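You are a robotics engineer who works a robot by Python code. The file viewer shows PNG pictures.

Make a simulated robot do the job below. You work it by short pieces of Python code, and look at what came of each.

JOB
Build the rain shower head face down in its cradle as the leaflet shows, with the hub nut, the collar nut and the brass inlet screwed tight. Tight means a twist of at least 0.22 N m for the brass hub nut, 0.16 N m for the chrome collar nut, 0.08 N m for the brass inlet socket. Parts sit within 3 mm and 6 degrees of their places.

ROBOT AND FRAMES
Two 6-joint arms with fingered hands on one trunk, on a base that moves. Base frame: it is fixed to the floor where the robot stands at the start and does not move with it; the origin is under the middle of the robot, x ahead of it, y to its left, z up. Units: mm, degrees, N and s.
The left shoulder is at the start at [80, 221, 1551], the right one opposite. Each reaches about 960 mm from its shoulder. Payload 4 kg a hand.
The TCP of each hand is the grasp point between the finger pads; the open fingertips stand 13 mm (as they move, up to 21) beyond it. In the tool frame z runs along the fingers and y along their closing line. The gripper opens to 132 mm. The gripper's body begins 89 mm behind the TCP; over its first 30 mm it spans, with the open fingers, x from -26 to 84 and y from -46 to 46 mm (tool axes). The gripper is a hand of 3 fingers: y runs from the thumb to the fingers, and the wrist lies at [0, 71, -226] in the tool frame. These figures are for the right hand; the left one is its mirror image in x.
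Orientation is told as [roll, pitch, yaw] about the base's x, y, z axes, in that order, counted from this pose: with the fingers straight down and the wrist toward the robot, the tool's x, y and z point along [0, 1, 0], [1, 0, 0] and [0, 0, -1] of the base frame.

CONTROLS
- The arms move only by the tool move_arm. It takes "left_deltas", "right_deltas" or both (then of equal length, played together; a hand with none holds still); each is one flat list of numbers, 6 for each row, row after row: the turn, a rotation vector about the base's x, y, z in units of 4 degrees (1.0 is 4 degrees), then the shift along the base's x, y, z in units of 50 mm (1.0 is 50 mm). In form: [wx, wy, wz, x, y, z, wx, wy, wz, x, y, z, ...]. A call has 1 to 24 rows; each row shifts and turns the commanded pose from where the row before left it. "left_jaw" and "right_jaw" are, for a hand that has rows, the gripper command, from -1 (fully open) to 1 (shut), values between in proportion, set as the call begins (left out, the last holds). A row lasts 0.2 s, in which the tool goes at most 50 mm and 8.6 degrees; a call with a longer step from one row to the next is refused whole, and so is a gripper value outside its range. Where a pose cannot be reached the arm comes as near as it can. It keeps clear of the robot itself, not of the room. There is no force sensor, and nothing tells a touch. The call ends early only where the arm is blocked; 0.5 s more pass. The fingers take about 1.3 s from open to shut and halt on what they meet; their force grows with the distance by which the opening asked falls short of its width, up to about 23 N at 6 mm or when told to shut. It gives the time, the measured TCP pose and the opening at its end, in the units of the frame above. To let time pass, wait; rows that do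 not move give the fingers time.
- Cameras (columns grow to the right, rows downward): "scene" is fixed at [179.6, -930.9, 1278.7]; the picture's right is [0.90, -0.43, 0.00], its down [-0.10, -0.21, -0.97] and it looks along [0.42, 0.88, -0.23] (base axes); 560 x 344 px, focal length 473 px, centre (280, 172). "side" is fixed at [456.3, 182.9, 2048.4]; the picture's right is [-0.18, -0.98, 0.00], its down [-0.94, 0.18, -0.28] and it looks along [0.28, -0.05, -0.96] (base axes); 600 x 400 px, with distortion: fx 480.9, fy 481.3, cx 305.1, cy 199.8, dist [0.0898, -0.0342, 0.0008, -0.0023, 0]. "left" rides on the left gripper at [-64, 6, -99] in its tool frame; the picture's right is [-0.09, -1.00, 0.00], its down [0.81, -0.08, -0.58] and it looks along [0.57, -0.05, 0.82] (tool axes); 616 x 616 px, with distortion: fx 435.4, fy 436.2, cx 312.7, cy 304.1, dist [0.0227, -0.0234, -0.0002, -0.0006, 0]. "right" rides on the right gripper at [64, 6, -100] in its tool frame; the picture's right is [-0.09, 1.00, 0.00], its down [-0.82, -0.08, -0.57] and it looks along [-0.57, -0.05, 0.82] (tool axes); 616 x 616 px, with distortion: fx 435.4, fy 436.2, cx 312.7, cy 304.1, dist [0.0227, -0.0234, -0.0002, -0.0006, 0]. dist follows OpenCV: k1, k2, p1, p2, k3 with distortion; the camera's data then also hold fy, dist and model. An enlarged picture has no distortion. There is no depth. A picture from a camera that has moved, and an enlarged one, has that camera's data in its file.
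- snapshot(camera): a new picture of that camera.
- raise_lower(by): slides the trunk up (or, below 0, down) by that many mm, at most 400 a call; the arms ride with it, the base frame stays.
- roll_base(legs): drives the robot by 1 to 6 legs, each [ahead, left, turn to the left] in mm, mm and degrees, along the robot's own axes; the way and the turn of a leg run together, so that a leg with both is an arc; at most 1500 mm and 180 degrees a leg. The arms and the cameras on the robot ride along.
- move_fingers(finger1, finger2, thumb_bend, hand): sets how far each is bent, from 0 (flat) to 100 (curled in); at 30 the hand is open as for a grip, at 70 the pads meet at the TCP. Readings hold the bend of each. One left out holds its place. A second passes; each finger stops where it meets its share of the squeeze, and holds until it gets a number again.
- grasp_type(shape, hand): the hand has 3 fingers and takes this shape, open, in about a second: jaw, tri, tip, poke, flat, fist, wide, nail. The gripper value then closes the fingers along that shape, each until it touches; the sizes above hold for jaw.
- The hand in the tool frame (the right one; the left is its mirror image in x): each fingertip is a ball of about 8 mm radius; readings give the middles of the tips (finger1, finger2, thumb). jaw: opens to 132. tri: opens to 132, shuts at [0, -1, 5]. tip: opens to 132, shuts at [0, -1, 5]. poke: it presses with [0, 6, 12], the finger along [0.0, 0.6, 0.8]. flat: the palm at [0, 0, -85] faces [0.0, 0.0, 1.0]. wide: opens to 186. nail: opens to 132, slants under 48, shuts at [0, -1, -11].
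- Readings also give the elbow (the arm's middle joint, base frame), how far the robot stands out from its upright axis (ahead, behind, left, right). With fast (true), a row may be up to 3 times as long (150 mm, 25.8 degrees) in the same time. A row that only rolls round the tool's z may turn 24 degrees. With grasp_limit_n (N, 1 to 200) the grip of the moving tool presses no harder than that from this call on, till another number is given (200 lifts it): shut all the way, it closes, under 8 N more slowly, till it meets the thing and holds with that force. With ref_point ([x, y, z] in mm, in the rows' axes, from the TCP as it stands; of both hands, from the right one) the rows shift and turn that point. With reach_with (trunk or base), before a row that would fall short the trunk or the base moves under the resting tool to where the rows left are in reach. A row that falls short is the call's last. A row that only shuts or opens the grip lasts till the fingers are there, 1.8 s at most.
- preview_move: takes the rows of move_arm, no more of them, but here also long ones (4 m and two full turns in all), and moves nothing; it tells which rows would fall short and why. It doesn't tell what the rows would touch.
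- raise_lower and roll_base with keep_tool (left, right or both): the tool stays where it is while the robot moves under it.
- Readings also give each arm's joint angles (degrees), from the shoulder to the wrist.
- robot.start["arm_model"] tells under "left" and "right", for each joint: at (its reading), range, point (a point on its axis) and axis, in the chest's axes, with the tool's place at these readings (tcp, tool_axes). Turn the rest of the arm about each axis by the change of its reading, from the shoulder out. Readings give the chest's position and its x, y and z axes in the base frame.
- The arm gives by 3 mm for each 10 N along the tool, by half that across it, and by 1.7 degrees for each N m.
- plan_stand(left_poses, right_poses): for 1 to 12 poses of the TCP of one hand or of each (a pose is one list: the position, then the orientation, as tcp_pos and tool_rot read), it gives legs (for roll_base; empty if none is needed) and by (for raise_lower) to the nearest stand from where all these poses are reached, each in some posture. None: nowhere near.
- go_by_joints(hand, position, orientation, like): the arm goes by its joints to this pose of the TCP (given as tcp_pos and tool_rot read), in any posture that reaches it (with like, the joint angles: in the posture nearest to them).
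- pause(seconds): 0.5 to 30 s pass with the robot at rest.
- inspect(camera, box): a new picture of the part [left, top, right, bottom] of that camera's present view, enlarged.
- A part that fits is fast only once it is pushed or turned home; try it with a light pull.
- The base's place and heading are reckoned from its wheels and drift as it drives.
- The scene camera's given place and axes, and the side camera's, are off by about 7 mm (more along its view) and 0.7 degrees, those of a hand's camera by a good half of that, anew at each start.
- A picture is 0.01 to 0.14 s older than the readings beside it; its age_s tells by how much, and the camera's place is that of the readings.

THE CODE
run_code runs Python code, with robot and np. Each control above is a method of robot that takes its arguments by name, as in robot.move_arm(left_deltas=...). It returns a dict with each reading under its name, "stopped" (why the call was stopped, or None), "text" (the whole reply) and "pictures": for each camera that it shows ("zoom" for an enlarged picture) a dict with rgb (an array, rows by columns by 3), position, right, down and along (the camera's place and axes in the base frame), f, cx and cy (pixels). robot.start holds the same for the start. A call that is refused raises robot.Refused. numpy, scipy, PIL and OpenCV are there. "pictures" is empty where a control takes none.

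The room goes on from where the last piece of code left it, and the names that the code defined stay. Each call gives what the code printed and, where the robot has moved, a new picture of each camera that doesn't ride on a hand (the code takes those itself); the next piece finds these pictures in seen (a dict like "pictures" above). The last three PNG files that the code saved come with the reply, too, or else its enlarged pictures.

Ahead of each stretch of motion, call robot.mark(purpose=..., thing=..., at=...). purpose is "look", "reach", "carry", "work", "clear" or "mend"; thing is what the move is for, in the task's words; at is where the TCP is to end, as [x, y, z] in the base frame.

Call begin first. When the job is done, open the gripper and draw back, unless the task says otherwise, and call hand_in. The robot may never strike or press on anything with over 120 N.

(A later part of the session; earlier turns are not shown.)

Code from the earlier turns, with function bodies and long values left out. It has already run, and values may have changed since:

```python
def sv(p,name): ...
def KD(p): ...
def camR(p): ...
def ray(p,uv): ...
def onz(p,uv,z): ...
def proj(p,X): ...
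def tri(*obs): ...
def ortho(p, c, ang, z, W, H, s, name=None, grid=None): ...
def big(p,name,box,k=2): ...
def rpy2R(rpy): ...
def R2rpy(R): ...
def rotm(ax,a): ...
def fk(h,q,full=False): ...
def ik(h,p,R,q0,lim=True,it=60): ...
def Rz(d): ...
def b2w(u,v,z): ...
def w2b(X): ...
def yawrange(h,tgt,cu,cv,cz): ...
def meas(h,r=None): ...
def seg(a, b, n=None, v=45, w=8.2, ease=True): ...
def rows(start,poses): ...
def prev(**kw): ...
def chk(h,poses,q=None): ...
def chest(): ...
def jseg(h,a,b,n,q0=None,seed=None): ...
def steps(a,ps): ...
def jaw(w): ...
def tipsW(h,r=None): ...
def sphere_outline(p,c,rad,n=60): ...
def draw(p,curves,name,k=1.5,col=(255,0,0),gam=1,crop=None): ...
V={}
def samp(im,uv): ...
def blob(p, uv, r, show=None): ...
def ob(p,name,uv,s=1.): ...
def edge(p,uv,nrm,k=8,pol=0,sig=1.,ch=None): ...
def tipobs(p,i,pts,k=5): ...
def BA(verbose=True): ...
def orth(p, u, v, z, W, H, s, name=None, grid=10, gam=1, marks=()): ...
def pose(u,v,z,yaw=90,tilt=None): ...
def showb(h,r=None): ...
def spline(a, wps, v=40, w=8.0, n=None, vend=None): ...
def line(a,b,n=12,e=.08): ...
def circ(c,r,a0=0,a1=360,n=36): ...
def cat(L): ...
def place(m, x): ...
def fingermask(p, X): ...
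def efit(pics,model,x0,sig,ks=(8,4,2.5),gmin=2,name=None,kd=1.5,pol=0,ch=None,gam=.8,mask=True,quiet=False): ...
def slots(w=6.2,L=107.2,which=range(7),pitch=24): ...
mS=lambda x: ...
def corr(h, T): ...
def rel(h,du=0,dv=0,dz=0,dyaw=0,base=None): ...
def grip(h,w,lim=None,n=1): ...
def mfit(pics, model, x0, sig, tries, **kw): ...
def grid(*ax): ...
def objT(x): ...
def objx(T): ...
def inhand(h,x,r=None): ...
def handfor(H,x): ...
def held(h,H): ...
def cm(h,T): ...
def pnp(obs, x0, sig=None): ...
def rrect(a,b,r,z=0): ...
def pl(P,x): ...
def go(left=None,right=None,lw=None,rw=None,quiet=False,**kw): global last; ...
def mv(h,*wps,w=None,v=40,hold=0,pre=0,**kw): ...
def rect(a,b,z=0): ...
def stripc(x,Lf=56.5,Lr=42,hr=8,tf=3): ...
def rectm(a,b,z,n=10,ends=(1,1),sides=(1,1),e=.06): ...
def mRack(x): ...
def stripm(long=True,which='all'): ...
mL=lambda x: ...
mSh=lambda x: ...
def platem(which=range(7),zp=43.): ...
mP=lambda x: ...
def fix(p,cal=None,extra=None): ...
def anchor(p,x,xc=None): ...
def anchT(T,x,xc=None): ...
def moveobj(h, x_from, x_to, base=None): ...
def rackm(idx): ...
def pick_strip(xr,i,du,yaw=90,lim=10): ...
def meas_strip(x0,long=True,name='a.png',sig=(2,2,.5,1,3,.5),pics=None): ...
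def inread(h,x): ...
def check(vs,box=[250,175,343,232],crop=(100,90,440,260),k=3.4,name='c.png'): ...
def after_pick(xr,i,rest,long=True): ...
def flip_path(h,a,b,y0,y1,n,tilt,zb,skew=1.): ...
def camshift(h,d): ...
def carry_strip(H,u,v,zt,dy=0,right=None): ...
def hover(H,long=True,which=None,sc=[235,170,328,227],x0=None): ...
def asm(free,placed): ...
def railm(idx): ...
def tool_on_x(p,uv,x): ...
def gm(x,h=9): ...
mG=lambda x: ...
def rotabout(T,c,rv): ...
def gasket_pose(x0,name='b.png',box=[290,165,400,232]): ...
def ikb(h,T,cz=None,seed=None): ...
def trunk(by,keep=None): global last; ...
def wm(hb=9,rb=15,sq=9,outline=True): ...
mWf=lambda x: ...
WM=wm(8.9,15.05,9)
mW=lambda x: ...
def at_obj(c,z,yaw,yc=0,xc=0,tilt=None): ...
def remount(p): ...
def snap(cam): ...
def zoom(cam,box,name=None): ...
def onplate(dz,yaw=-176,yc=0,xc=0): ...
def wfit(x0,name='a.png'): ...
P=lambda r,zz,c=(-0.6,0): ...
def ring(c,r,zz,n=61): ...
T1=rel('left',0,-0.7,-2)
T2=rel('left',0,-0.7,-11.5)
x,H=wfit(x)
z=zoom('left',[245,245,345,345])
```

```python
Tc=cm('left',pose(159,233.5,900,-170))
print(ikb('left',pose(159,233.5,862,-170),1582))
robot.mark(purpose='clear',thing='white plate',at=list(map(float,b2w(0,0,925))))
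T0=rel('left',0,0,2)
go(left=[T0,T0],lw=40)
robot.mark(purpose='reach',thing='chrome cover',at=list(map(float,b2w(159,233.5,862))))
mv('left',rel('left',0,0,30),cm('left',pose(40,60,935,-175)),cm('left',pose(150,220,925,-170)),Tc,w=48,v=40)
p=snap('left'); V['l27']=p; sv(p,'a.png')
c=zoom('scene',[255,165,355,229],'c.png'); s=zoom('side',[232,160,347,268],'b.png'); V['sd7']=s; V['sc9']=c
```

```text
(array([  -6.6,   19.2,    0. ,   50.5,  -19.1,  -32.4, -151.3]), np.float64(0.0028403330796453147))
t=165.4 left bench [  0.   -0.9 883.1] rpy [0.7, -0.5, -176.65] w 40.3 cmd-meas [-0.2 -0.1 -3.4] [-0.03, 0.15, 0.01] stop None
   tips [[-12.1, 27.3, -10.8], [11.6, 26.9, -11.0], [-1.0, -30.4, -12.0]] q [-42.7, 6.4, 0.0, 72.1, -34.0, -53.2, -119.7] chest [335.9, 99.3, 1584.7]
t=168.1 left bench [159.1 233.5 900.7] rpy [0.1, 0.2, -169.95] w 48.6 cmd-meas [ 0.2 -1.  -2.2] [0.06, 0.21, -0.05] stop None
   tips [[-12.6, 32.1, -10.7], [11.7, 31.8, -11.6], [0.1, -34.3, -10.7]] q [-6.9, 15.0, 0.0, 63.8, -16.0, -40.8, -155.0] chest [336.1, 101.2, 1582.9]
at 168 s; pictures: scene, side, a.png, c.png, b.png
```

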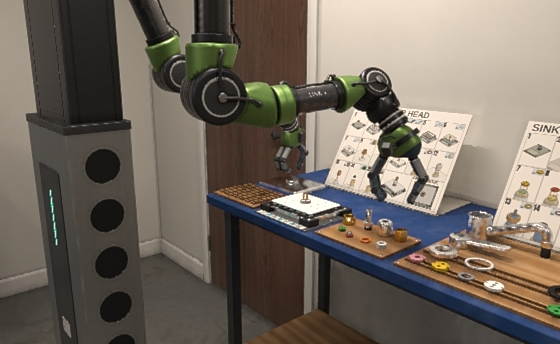

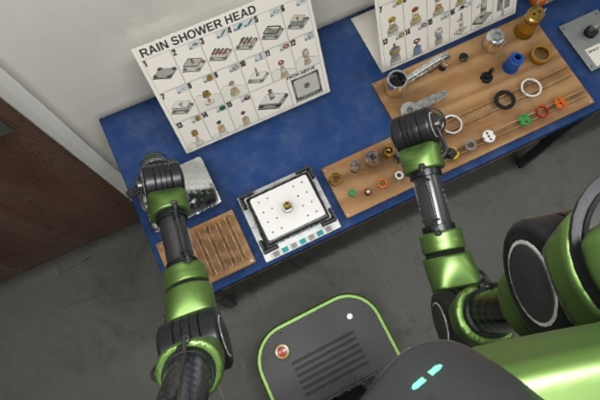

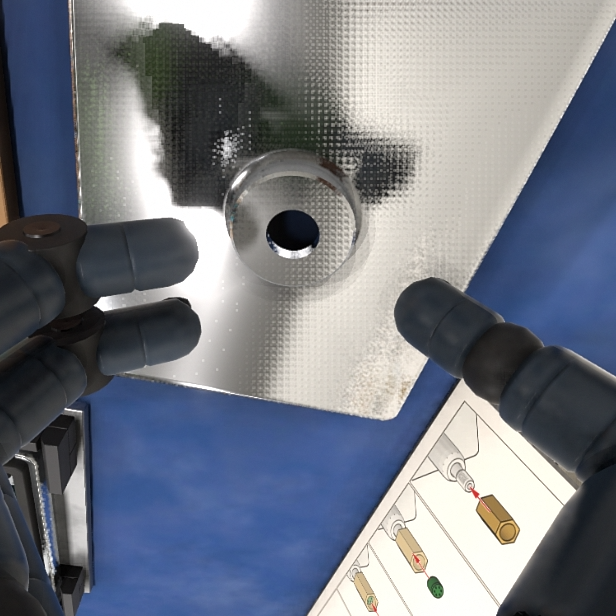

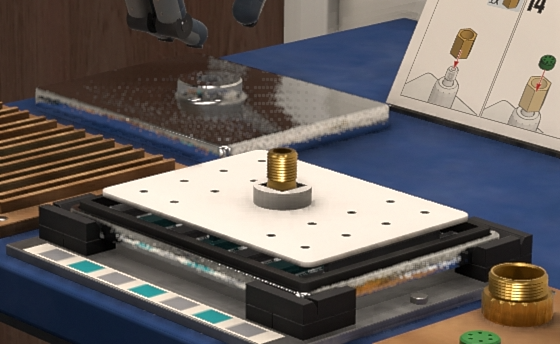

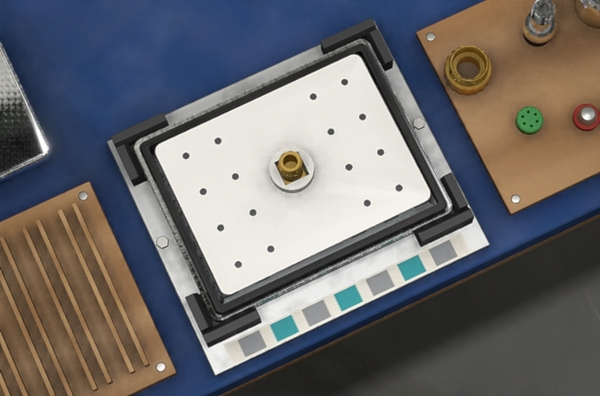

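```python
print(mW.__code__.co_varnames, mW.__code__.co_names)
try:
    xw=efit([V['sd7'],V['sc9']],mW,[-0.3,0,884.4,0,0,0],[2,2,2,2,2,2],name='a.png')
except Exception as e:
    print('err',e)
z=zoom('left',[205,130,385,310],'b.png'); V['l27z']=z
sc=zoom('scene',[275,170,315,196],'c.png'); V['cs2']=sc
```

```text
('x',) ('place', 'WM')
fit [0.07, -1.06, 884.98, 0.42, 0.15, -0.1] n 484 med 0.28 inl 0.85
at 168 s; pictures: a.png, b.png, c.png
```

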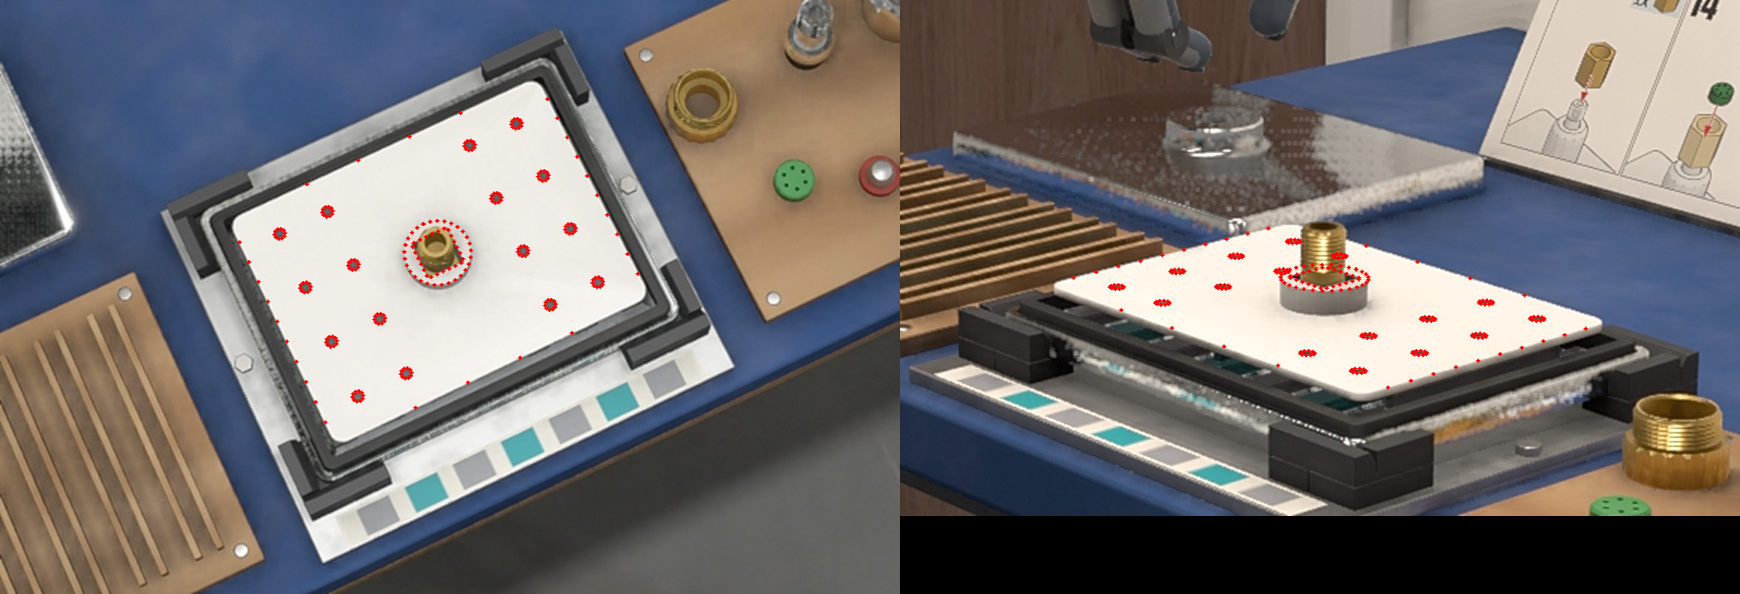

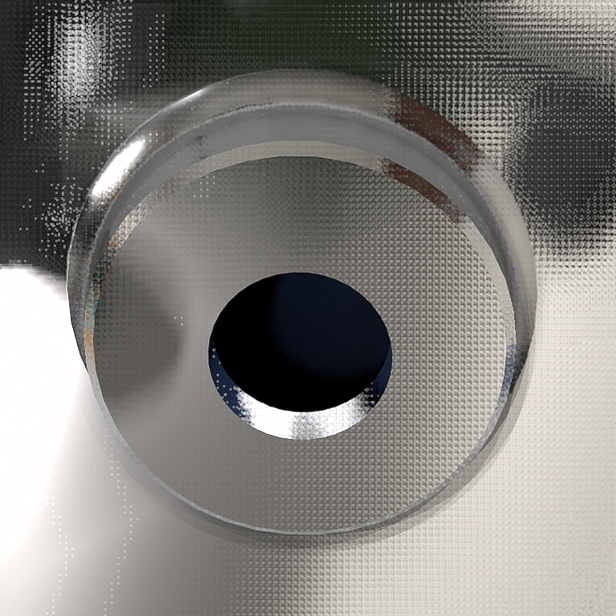

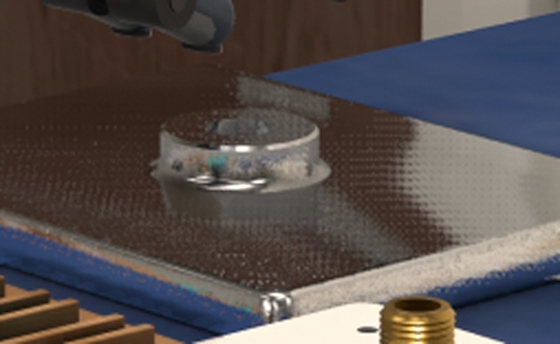

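```python
def onb(p,uv,z): return np.array(w2b(onz(fix(p),uv,z)))
def cfit(P):
    P=np.array(P)[:,:2]; A=np.c_[2*P,np.ones(len(P))]; s=np.linalg.lstsq(A,(P**2).sum(1),rcond=None)[0]
    r=np.sqrt(s[2]+s[0]**2+s[1]**2); return np.round([s[0],s[1],r,np.abs(np.linalg.norm(P-s[:2],axis=1)-r).max()],2)
z=V['l27z']
for zz in (874,876,878,880):
    print(zz,cfit([onb(z,q,zz) for q in [(208,355),(392,355),(298,272),(302,440)]]),cfit([onb(z,q,zz) for q in [(93,345),(507,345),(298,156),(302,533)]]),
      cfit([onb(V['cd'],q,zz) for q in [(258,196),(329,196),(293,160),(294,229)]]), cfit([onb(V['cs2'],q,zz) for q in [(161,132),(319,130),(240,110),(240,151)]]))
p=V['l27']
for zz in (862,866):
  print(zz,[np.round(onb(p,q,zz)[:2],1).tolist() for q in [(71,10),(76,200),(600,50),(480,260),(420,368),(130,379),(370,417)]])
```

```text
874 [157.2 232.3   8.8   0. ] [157.3 232.3  19.6   0. ] [159.2 233.7  19.9   0.2] [163.7 238.5  20.4   0.2]
876 [157.  233.3   8.6   0. ] [157.1 233.3  19.3   0. ] [158.4 233.4  19.8   0.2] [158.6 232.8  20.2   0.2]
878 [156.9 234.3   8.5   0. ] [156.9 234.2  19.    0. ] [157.7 233.2  19.8   0.2] [153.5 227.1  20.1   0.2]
880 [156.7 235.3   8.4   0. ] [156.7 235.2  18.7   0. ] [156.9 233.   19.8   0.2] [148.5 221.4  20.1   0.2]
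862 [[85.4, 275.0], [84.8, 219.8], [227.8, 304.6], [227.4, 234.8], [227.9, 178.5], [104.9, 138.2], [217.6, 142.1]]
866 [[87.1, 275.6], [86.5, 221.9], [225.4, 304.3], [225.1, 236.5], [225.6, 181.8], [106.0, 142.7], [215.5, 146.4]]
at 168 s; pictures: none, as the robot has not moved
```

```python
Tg=at_obj((157.1,233.3),863.0,-170,yc=0.5)
Tg2=corr('left',Tg)
import copy
print(w2b(Tg[0]) if isinstance(Tg,(list,tuple)) else Tg)
mv('left',corr('left',at_obj((157.1,233.3),880,-170,yc=0.5)),Tg2,v=14)
p=snap('left'); sv(p,'a.png'); sc=zoom('scene',[275,170,315,196],'c.png')
```

```text
[157.6 233.4 863. ]
t=169.9 left bench [156.7 232.2 862.7] rpy [0.0, 0.0, -169.85] w 48.1 cmd-meas [ 1.1  0.1 -1.9] [0.06, 0.21, -0.2] stop None
   tips [[-12.6, 32.1, -10.7], [11.7, 31.8, -11.6], [0.1, -32.8, -12.1]] q [-7.0, 17.8, 0.0, 53.1, -19.1, -33.5, -151.1] chest [336.2, 101.3, 1582.9]
at 170 s; pictures: scene, side, a.png, c.png
```

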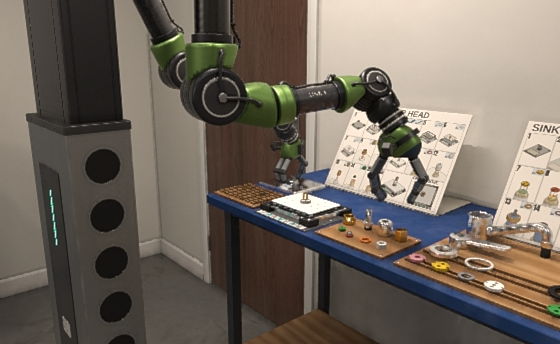

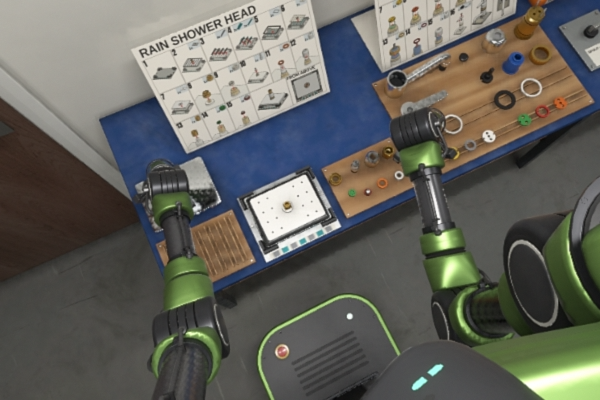

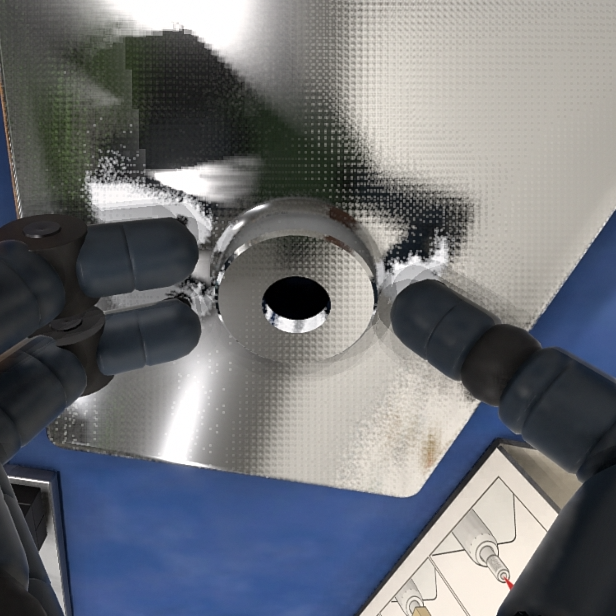

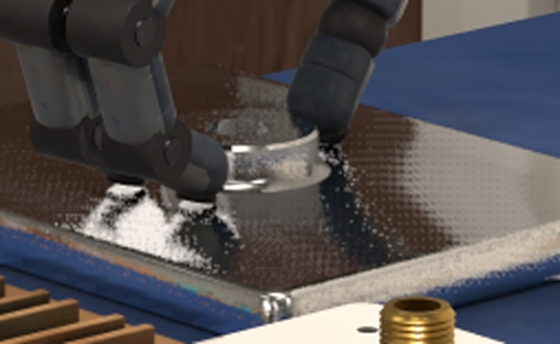

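```python
z=zoom('left',[205,190,385,370],'b.png'); V['l28z']=z; V['l28']=p
```

```text
at 170 s; pictures: b.png
```

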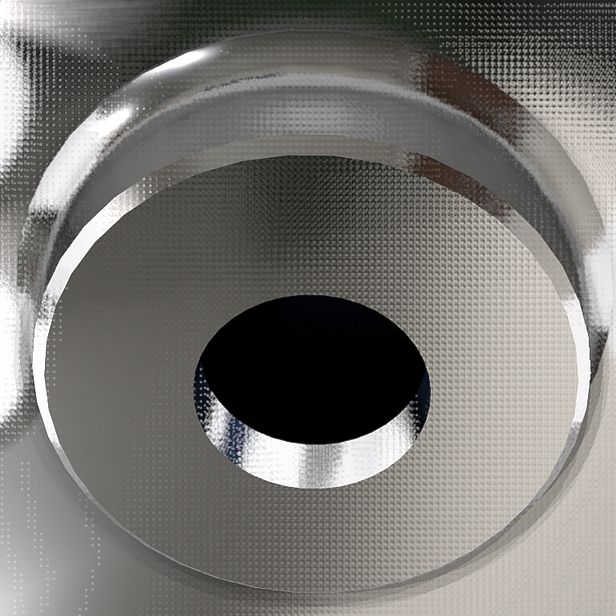

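```python
for zz in (875,876,877,878,879):
    print(zz,cfit([onb(z,q,zz) for q in [(193,392),(430,392),(309,295),(313,488)]]),cfit([onb(z,q,zz) for q in [(46,370),(577,375),(309,155),(313,591)]]))
print(np.round([w2b(t) for t in tipsW('left')],1))
```

```text
875 [157.1 231.2   8.8   0. ] [157.1 231.3  19.6   0. ]
876 [157.  231.9   8.7   0. ] [157.  232.   19.3   0. ]
877 [156.8 232.6   8.6   0. ] [156.9 232.7  19.1   0. ]
878 [156.7 233.3   8.5   0. ] [156.7 233.4  18.9   0. ]
879 [156.6 234.    8.4   0. ] [156.6 234.1  18.7   0. ]
[[122.9 239.  873.4]
 [127.5 215.1 874.3]
 [189.  237.9 874.8]]
at 170 s; pictures: none, as the robot has not moved
```

```python
T=rel('left',0.4,0.8,-0.3)
go(left=[T,T],lw=0,grasp_limit_n=18)
robot.mark(purpose='carry',thing='chrome cover',at=list(map(float,b2w(0,0,886))))
mv('left',rel('left',0,0,4),rel('left',0,0,14),v=6)
p=snap('left'); sv(p,'a.png'); V['l29']=p; sc=zoom('scene',[255,160,335,210],'c.png')
```

```text
t=171.3 left bench [157.6 233.2 862.1] rpy [0.1, -0.4, -169.95] w 33.6 cmd-meas [ 0.6 -0.1 -1.6] [0.23, -0.16, -0.1] stop None
   tips [[-12.5, 24.0, -11.5], [11.9, 23.8, -10.5], [0.0, -25.0, -12.9]] q [-6.9, 18.0, 0.0, 52.6, -19.0, -33.4, -151.2] chest [336.2, 101.2, 1582.9]
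t=173.6 left bench [159.4 233.1 877.2] rpy [0.0, -0.1, -170.05] w 32.9 cmd-meas [-1.1  0.  -2.7] [0.08, 0.12, 0.0] stop None
   tips [[-11.6, 24.0, -10.5], [11.9, 23.8, -10.5], [0.9, -24.2, -14.1]] q [-6.8, 16.8, 0.0, 57.2, -17.5, -36.3, -153.1] chest [336.3, 101.4, 1582.9]
at 174 s; pictures: scene, side, a.png, c.png
```

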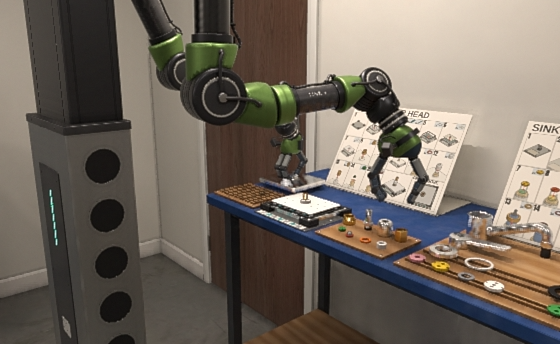

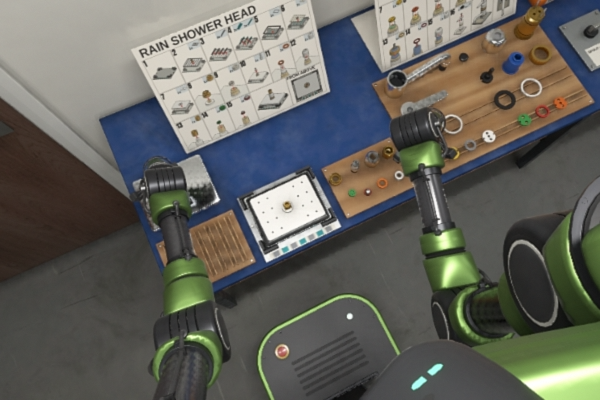

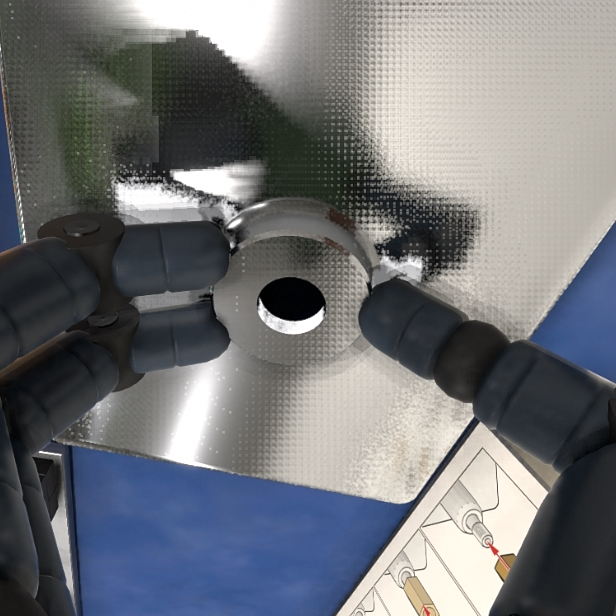

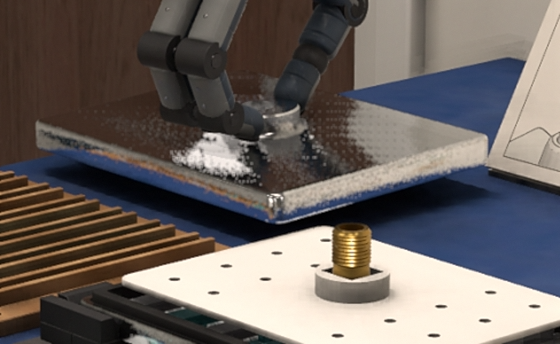

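```python
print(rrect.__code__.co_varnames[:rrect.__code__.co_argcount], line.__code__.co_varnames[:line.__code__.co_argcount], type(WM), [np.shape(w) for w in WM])
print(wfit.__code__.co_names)
z=zoom('left',[205,190,385,370]); V['l29z']=z
CB=cat(circ((0,0,10),8.5),circ((0,0,10),19))
mCB=lambda x: place(CB,x)
xc=efit([z],mCB,[158.3,233.2,881.6,0,0,0],[3,3,3,0.01,3,3],ks=(12,6,3),name='b.png',kd=1)
s=zoom('side',[128,150,228,240],'c.png'); V['cd3']=s
big(V['l29'],'a.png',[0,380,616,616],2)
```

```text
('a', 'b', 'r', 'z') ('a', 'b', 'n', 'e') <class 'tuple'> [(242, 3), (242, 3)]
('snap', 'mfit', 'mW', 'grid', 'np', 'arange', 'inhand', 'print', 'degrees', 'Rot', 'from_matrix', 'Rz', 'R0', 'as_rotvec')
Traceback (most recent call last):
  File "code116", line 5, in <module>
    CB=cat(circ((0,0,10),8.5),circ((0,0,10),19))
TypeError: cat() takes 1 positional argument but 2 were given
at 174 s; pictures: 430_zoom.png
```

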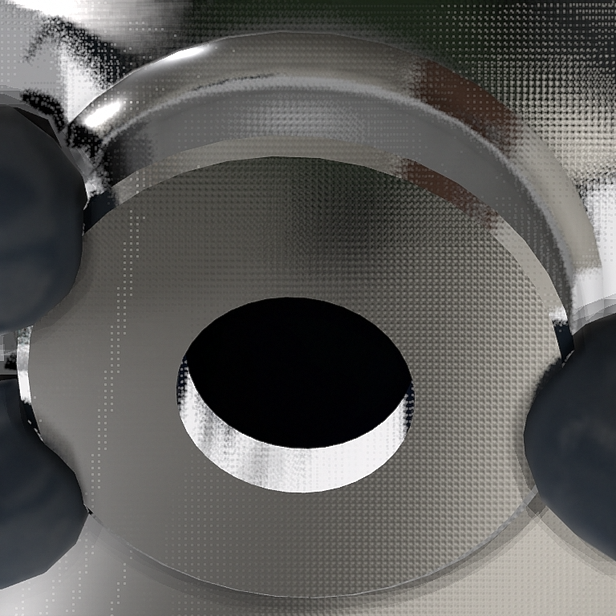

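```python
def covm(a=70,b=90,ze=-1.0):
    ol=cat([line((-a,-b+8,ze),(-a,b-8,ze),30),line((a,-b+8,ze),(a,b-8,ze),30),line((-a+8,-b,ze),(a-8,-b,ze),24),line((-a+8,b,ze),(a-8,b,ze),24)])
    return ol
CB=cat([circ((0,0,10),8.5),circ((0,0,10),19)])
for a,b,ze in [(70,90,-1),(69.5,89.5,-1)]:
    CM=cat([covm(a,b,ze),CB])
    mC=lambda x: place(CM,x)
    xc0=efit([V['l28']],mC,[156.8,232.8,867,0.5,0,0],[3,3,3,2,0.5,0.5],ks=(6,4,2.5),name='a.png',kd=1.5)
    xc0=efit([V['l27']],mC,[156.8,232.8,867,0.5,0,0],[3,3,3,2,0.5,0.5],ks=(6,4,2.5),name='b.png',kd=1.5)
```

```text
fit [156.72, 232.6, 866.67, 0.96, 0.22, 0.41] n 106 med 0.55 inl 0.91
fit [156.78, 233.42, 865.83, 0.98, 0.23, 0.19] n 128 med 0.42 inl 0.82
fit [156.64, 232.95, 867.27, 1.04, 0.25, 0.39] n 106 med 0.3 inl 0.9
fit [156.75, 233.84, 866.75, 1.0, 0.28, 0.23] n 128 med 0.29 inl 0.87
at 174 s; pictures: a.png, b.png
```

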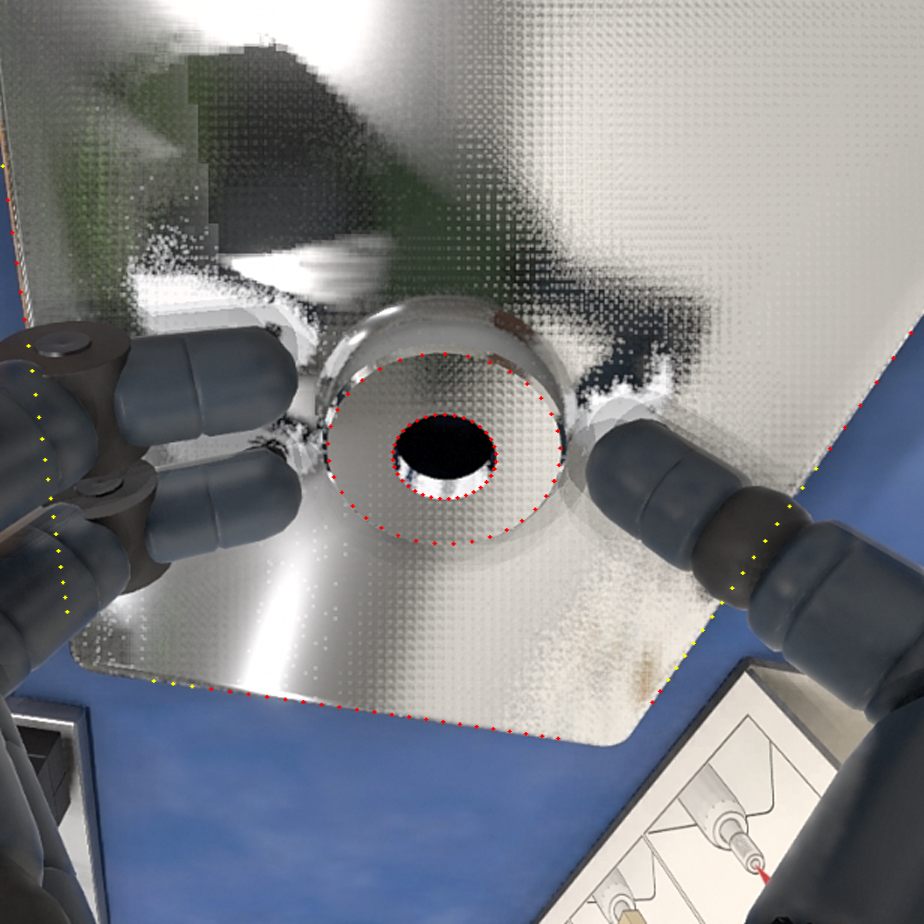

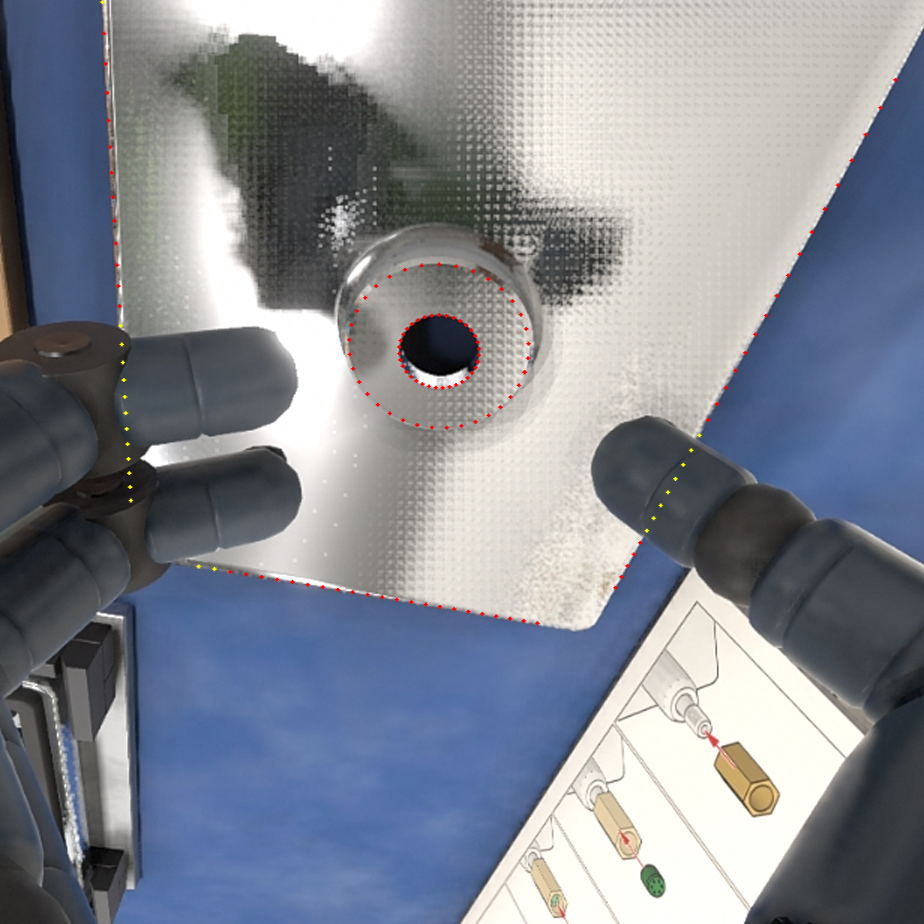

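```python
def cfit2(x0,name='a.png'):
    p=snap('left'); 
    xx=efit([p],mC,x0,[3,3,3,3,3,3],ks=(10,6,4,2.5),name=name,kd=1.5)
    xx=np.array(xx); Hh=inhand('left',xx); print('in hand',np.round(Hh[0],2)); return xx,Hh
xc,HC=cfit2([158.0,233.3,882,0.7,0,-1.5])
```

```text
fit [158.41, 233.56, 882.22, -0.15, 0.34, -1.11] n 98 med 0.36 inl 0.88
in hand [-0.6  0.9 -5. ]
at 174 s; pictures: a.png
```

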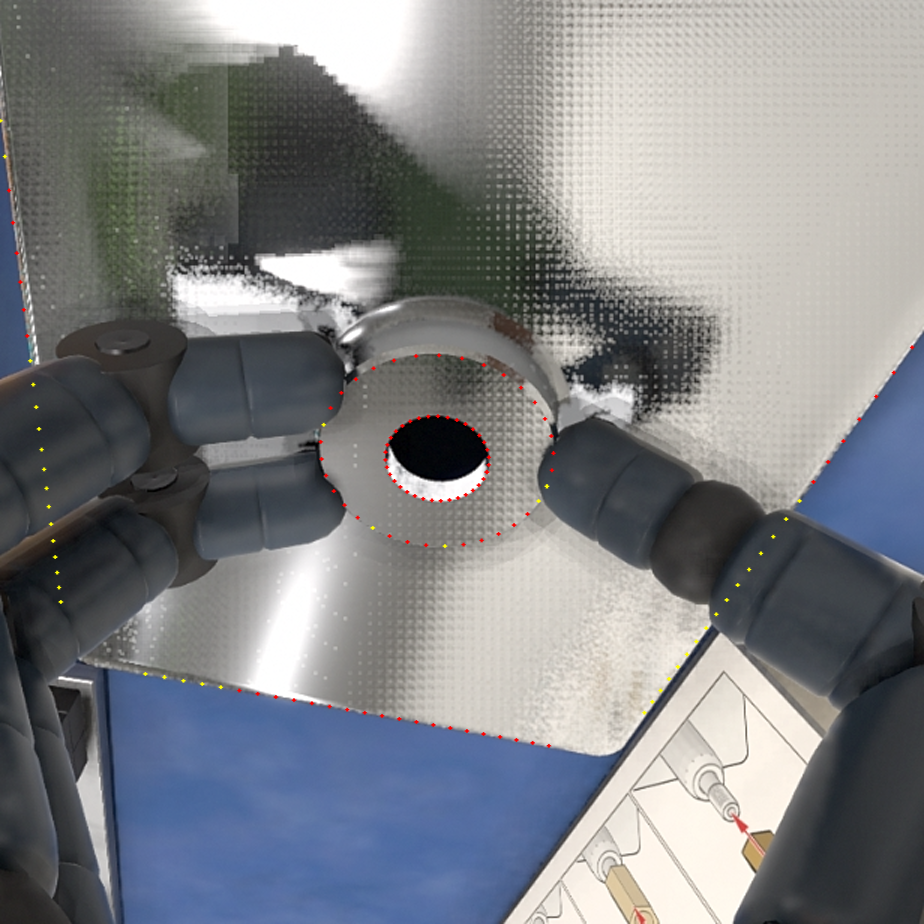

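```python
hf=lambda xx: corr('left',handfor(HC,xx))
wp=[hf([152,226,905,0,0,-0.5]),hf([110,165,934,0,0,0]),hf([40,60,937,0,0,0]),hf([-0.9,0,933,0.1,0,0])]
mv('left',*wp,v=24)
xc,HC=cfit2(held('left',HC))
s=zoom('side',[232,160,347,268],'b.png'); c=zoom('scene',[255,150,355,229],'c.png')
```

```text
t=176.9 left bench [ -0.9   0.4 928.2] rpy [0.2, -1.0, -169.95] w 32.6 cmd-meas [-0.3 -0.9 -2.9] [0.1, 0.37, 0.14] stop None
   tips [[-11.7, 23.9, -11.5], [11.9, 23.8, -10.5], [0.3, -24.4, -13.0]] q [-43.4, 5.8, 0.0, 80.7, -33.7, -64.5, -118.3] chest [335.0, 99.5, 1583.4]
fit [-1.04, 0.72, 932.51, 0.25, -0.66, 0.8] n 101 med 0.45 inl 0.86
in hand [-0.3  0.2 -4.3]
at 177 s; pictures: scene, side, a.png, b.png, c.png
```

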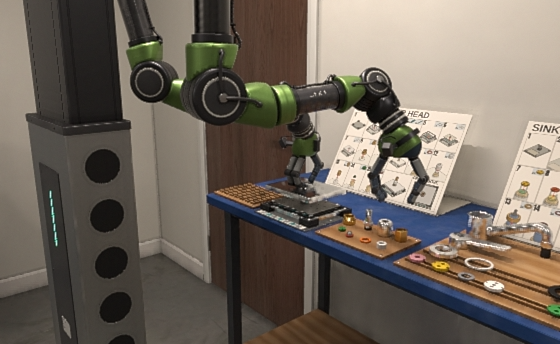

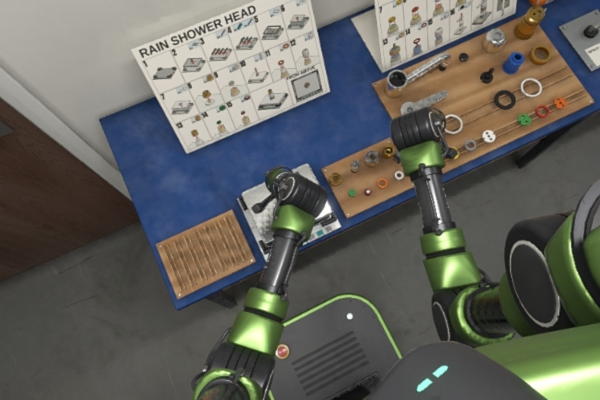

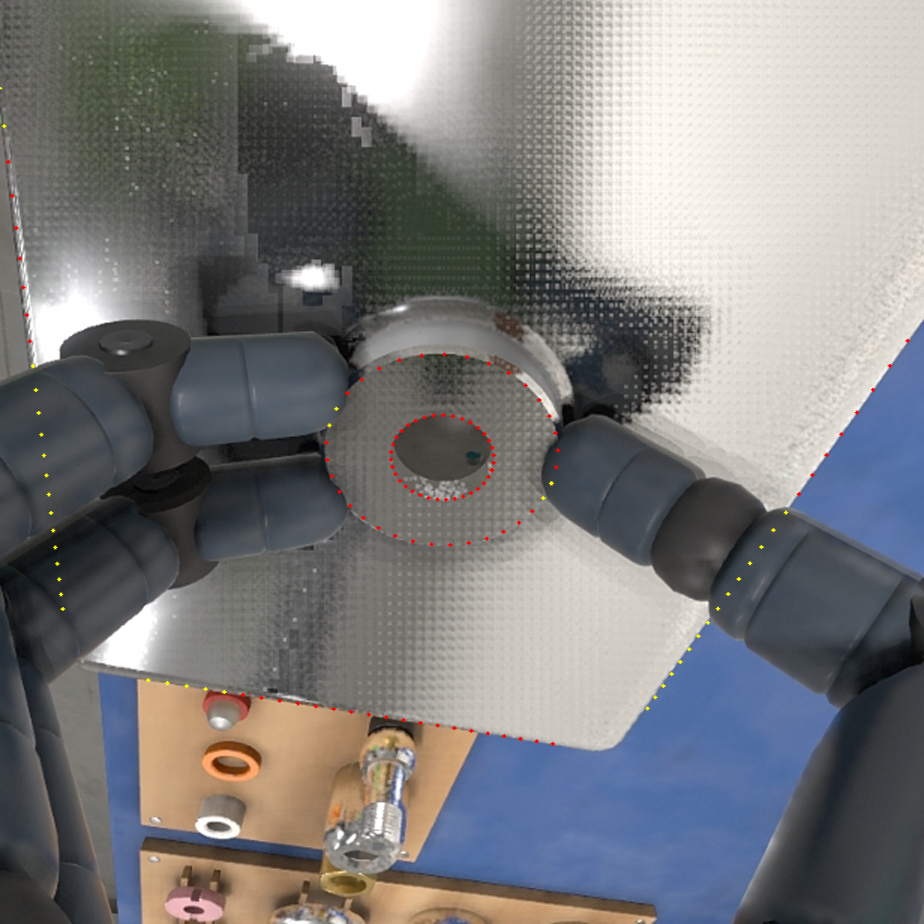

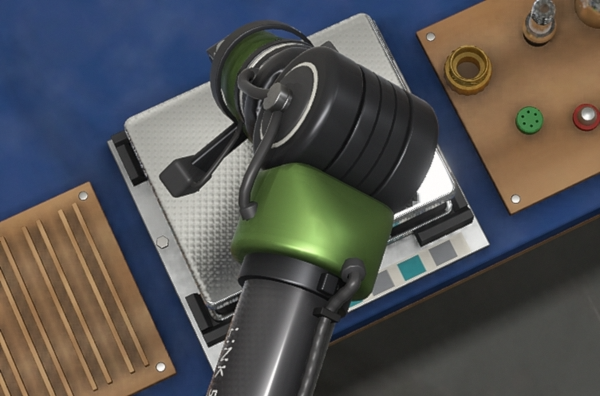

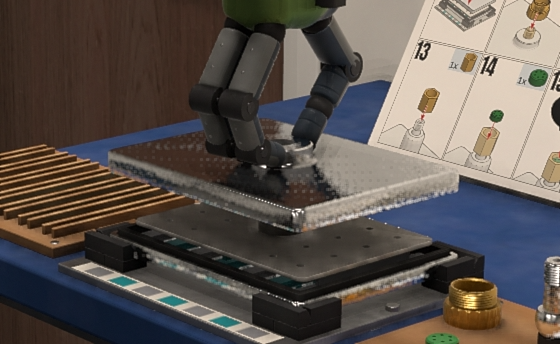

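```python
T=moveobj('left',xc,[-0.9,-0.1,909.5,0.1,-0.2,0.2])
mv('left',T,v=10)
xc,HC=cfit2(held('left',HC))
z=zoom('left',[245,255,345,355])
draw(fix(z),[ring((-1.0,0),7,913),ring((-1.0,0),4.9,913)],'b.png',k=1,gam=0.6)
c=zoom('scene',[255,160,355,229],'c.png')
```

```text
t=178.3 left bench [ -1.7  -1.2 904. ] rpy [-0.3, -0.8, -169.95] w 32.6 cmd-meas [ 0.8  0.  -1.8] [0.02, -0.12, 0.01] stop None
   tips [[-11.7, 23.9, -11.5], [11.9, 23.8, -10.5], [0.3, -24.4, -13.0]] q [-43.7, 6.7, 0.0, 75.6, -35.4, -61.4, -115.4] chest [335.1, 99.6, 1583.4]
fit [-1.93, -0.93, 908.33, 0.27, -0.05, 0.76] n 101 med 0.5 inl 0.83
in hand [-0.3  0.2 -4.3]
at 178 s; pictures: scene, side, a.png, b.png, c.png
```

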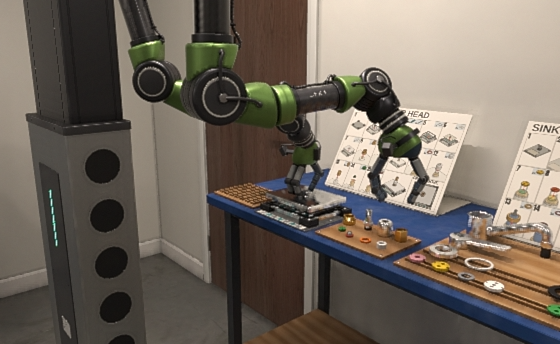

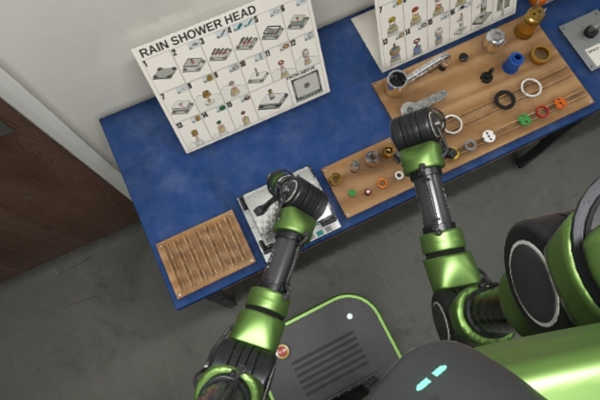

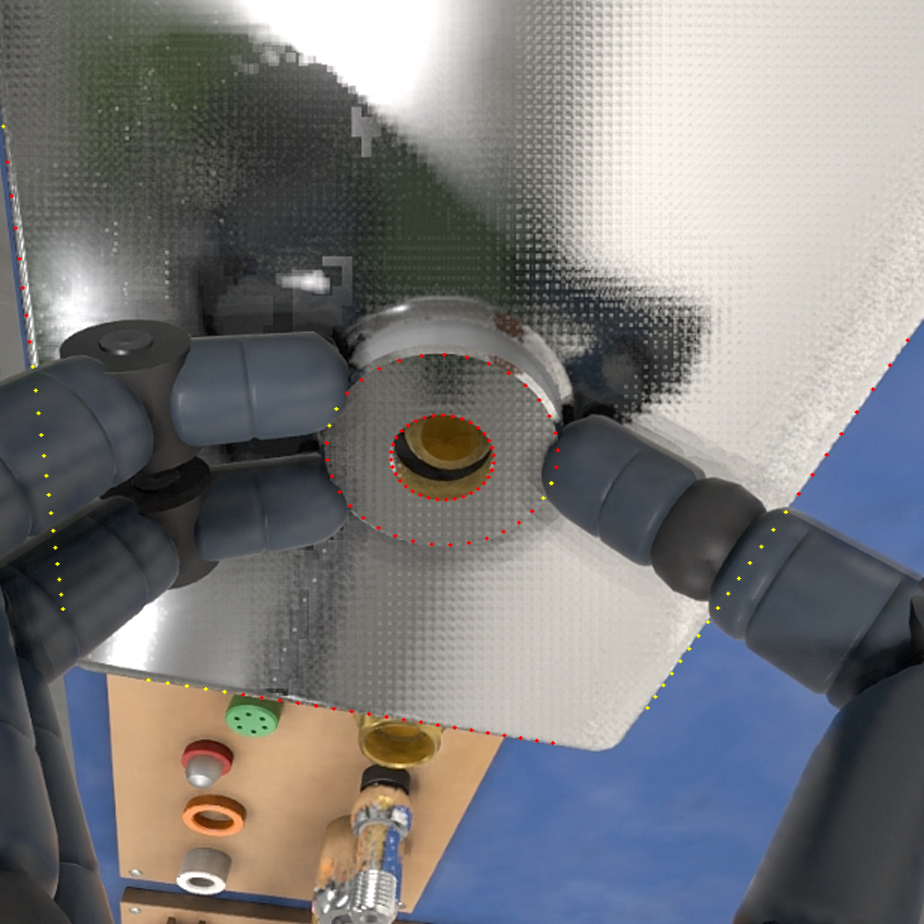

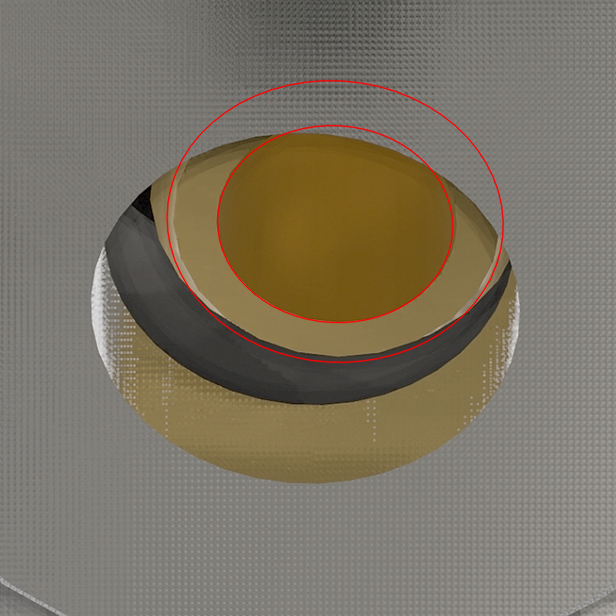

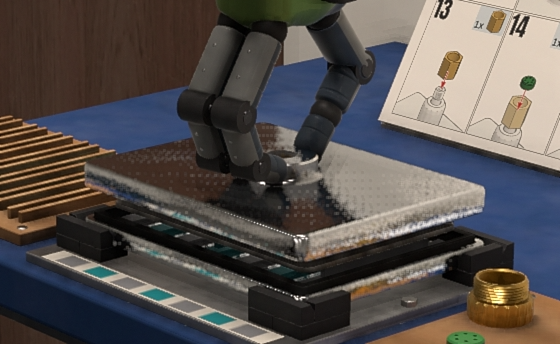

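```python
T1=moveobj('left',xc,[-1.0,0,907.5,0.15,-0.05,0.5]); T2=moveobj('left',xc,[-1.0,0,896,0.15,-0.05,0.4])
mv('left',T1+[2] if isinstance(T1,list) else T1,T2,v=5)
xc,HC=cfit2(held('left',HC))
c=zoom('scene',[255,165,355,229],'c.png'); s=zoom('side',[232,160,347,268],'b.png')
```

```text
t=179.7 left bench [  1.1   0.2 892.3] rpy [-0.2, -0.3, -169.95] w 32.6 cmd-meas [-1.  -0.5 -2.4] [0.03, 0.03, -0.12] stop None
   tips [[-11.7, 23.9, -11.5], [11.9, 23.8, -10.5], [0.3, -24.4, -13.0]] q [-43.7, 7.2, 0.0, 72.7, -36.7, -59.2, -113.5] chest [335.1, 99.6, 1583.4]
fit [0.94, -1.45, 895.69, 0.5, 0.31, -0.28] n 100 med 0.87 inl 0.72
in hand [ 1.6  0.4 -3.4]
at 180 s; pictures: scene, side, a.png, c.png, b.png
```

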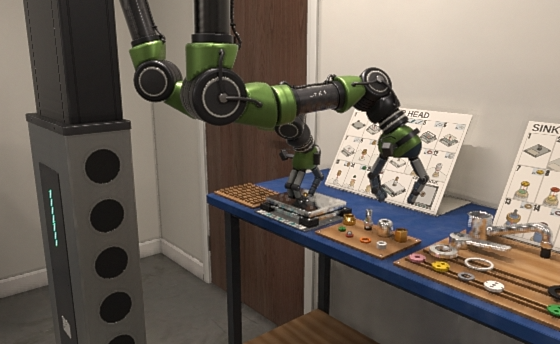

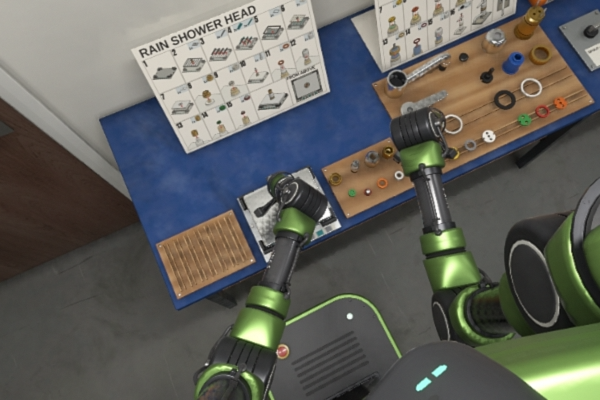

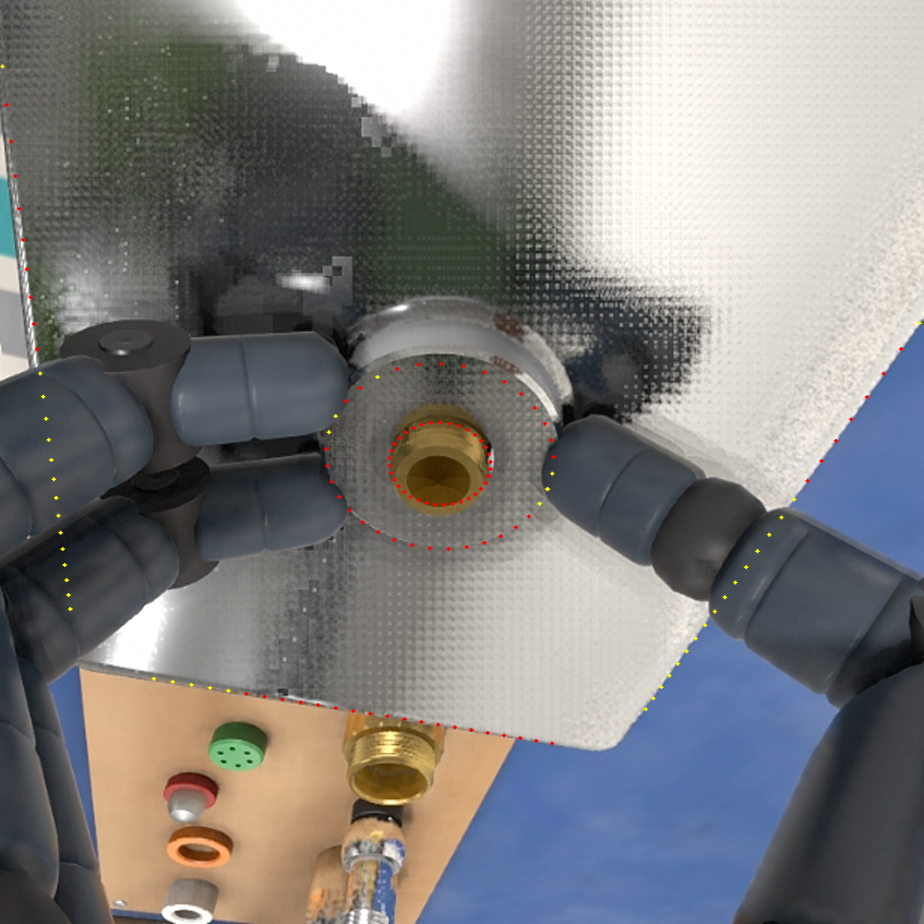

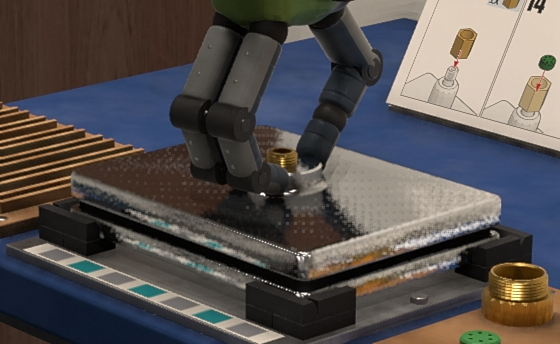

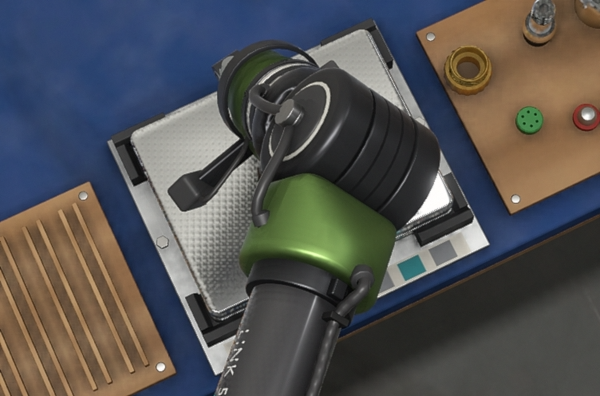

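```python
mv('left',rel('left',-0.6,0,-3),rel('left',-0.6,0,-8),v=4)
CM2=cat([covm(69.5,89.5,-1),circ((0,0,10),19)]); mC2=lambda x: place(CM2,x)
p=snap('left'); xx=efit([p],mC2,[0,0,890,0.2,0,0],[3,3,3,3,3,3],ks=(10,6,4,2.5),name='a.png',kd=1.5)
c=zoom('scene',[255,165,355,229],'c.png'); s=zoom('side',[232,160,347,268],'b.png')
```

```text
t=180.5 left bench [  0.2  -0.4 887.5] rpy [-0.1, -0.1, -169.95] w 32.8 cmd-meas [-0.7  0.1 -5.6] [0.09, 0.24, -0.12] stop None
   tips [[-11.7, 23.9, -11.5], [11.9, 23.8, -10.5], [0.3, -24.4, -13.0]] q [-43.8, 7.5, 0.0, 71.3, -37.2, -58.3, -112.6] chest [334.8, 100.0, 1583.4]
fit [0.19, -0.33, 891.33, 0.88, -0.26, -0.22] n 66 med 0.49 inl 0.83
at 181 s; pictures: scene, side, a.png, c.png, b.png
```

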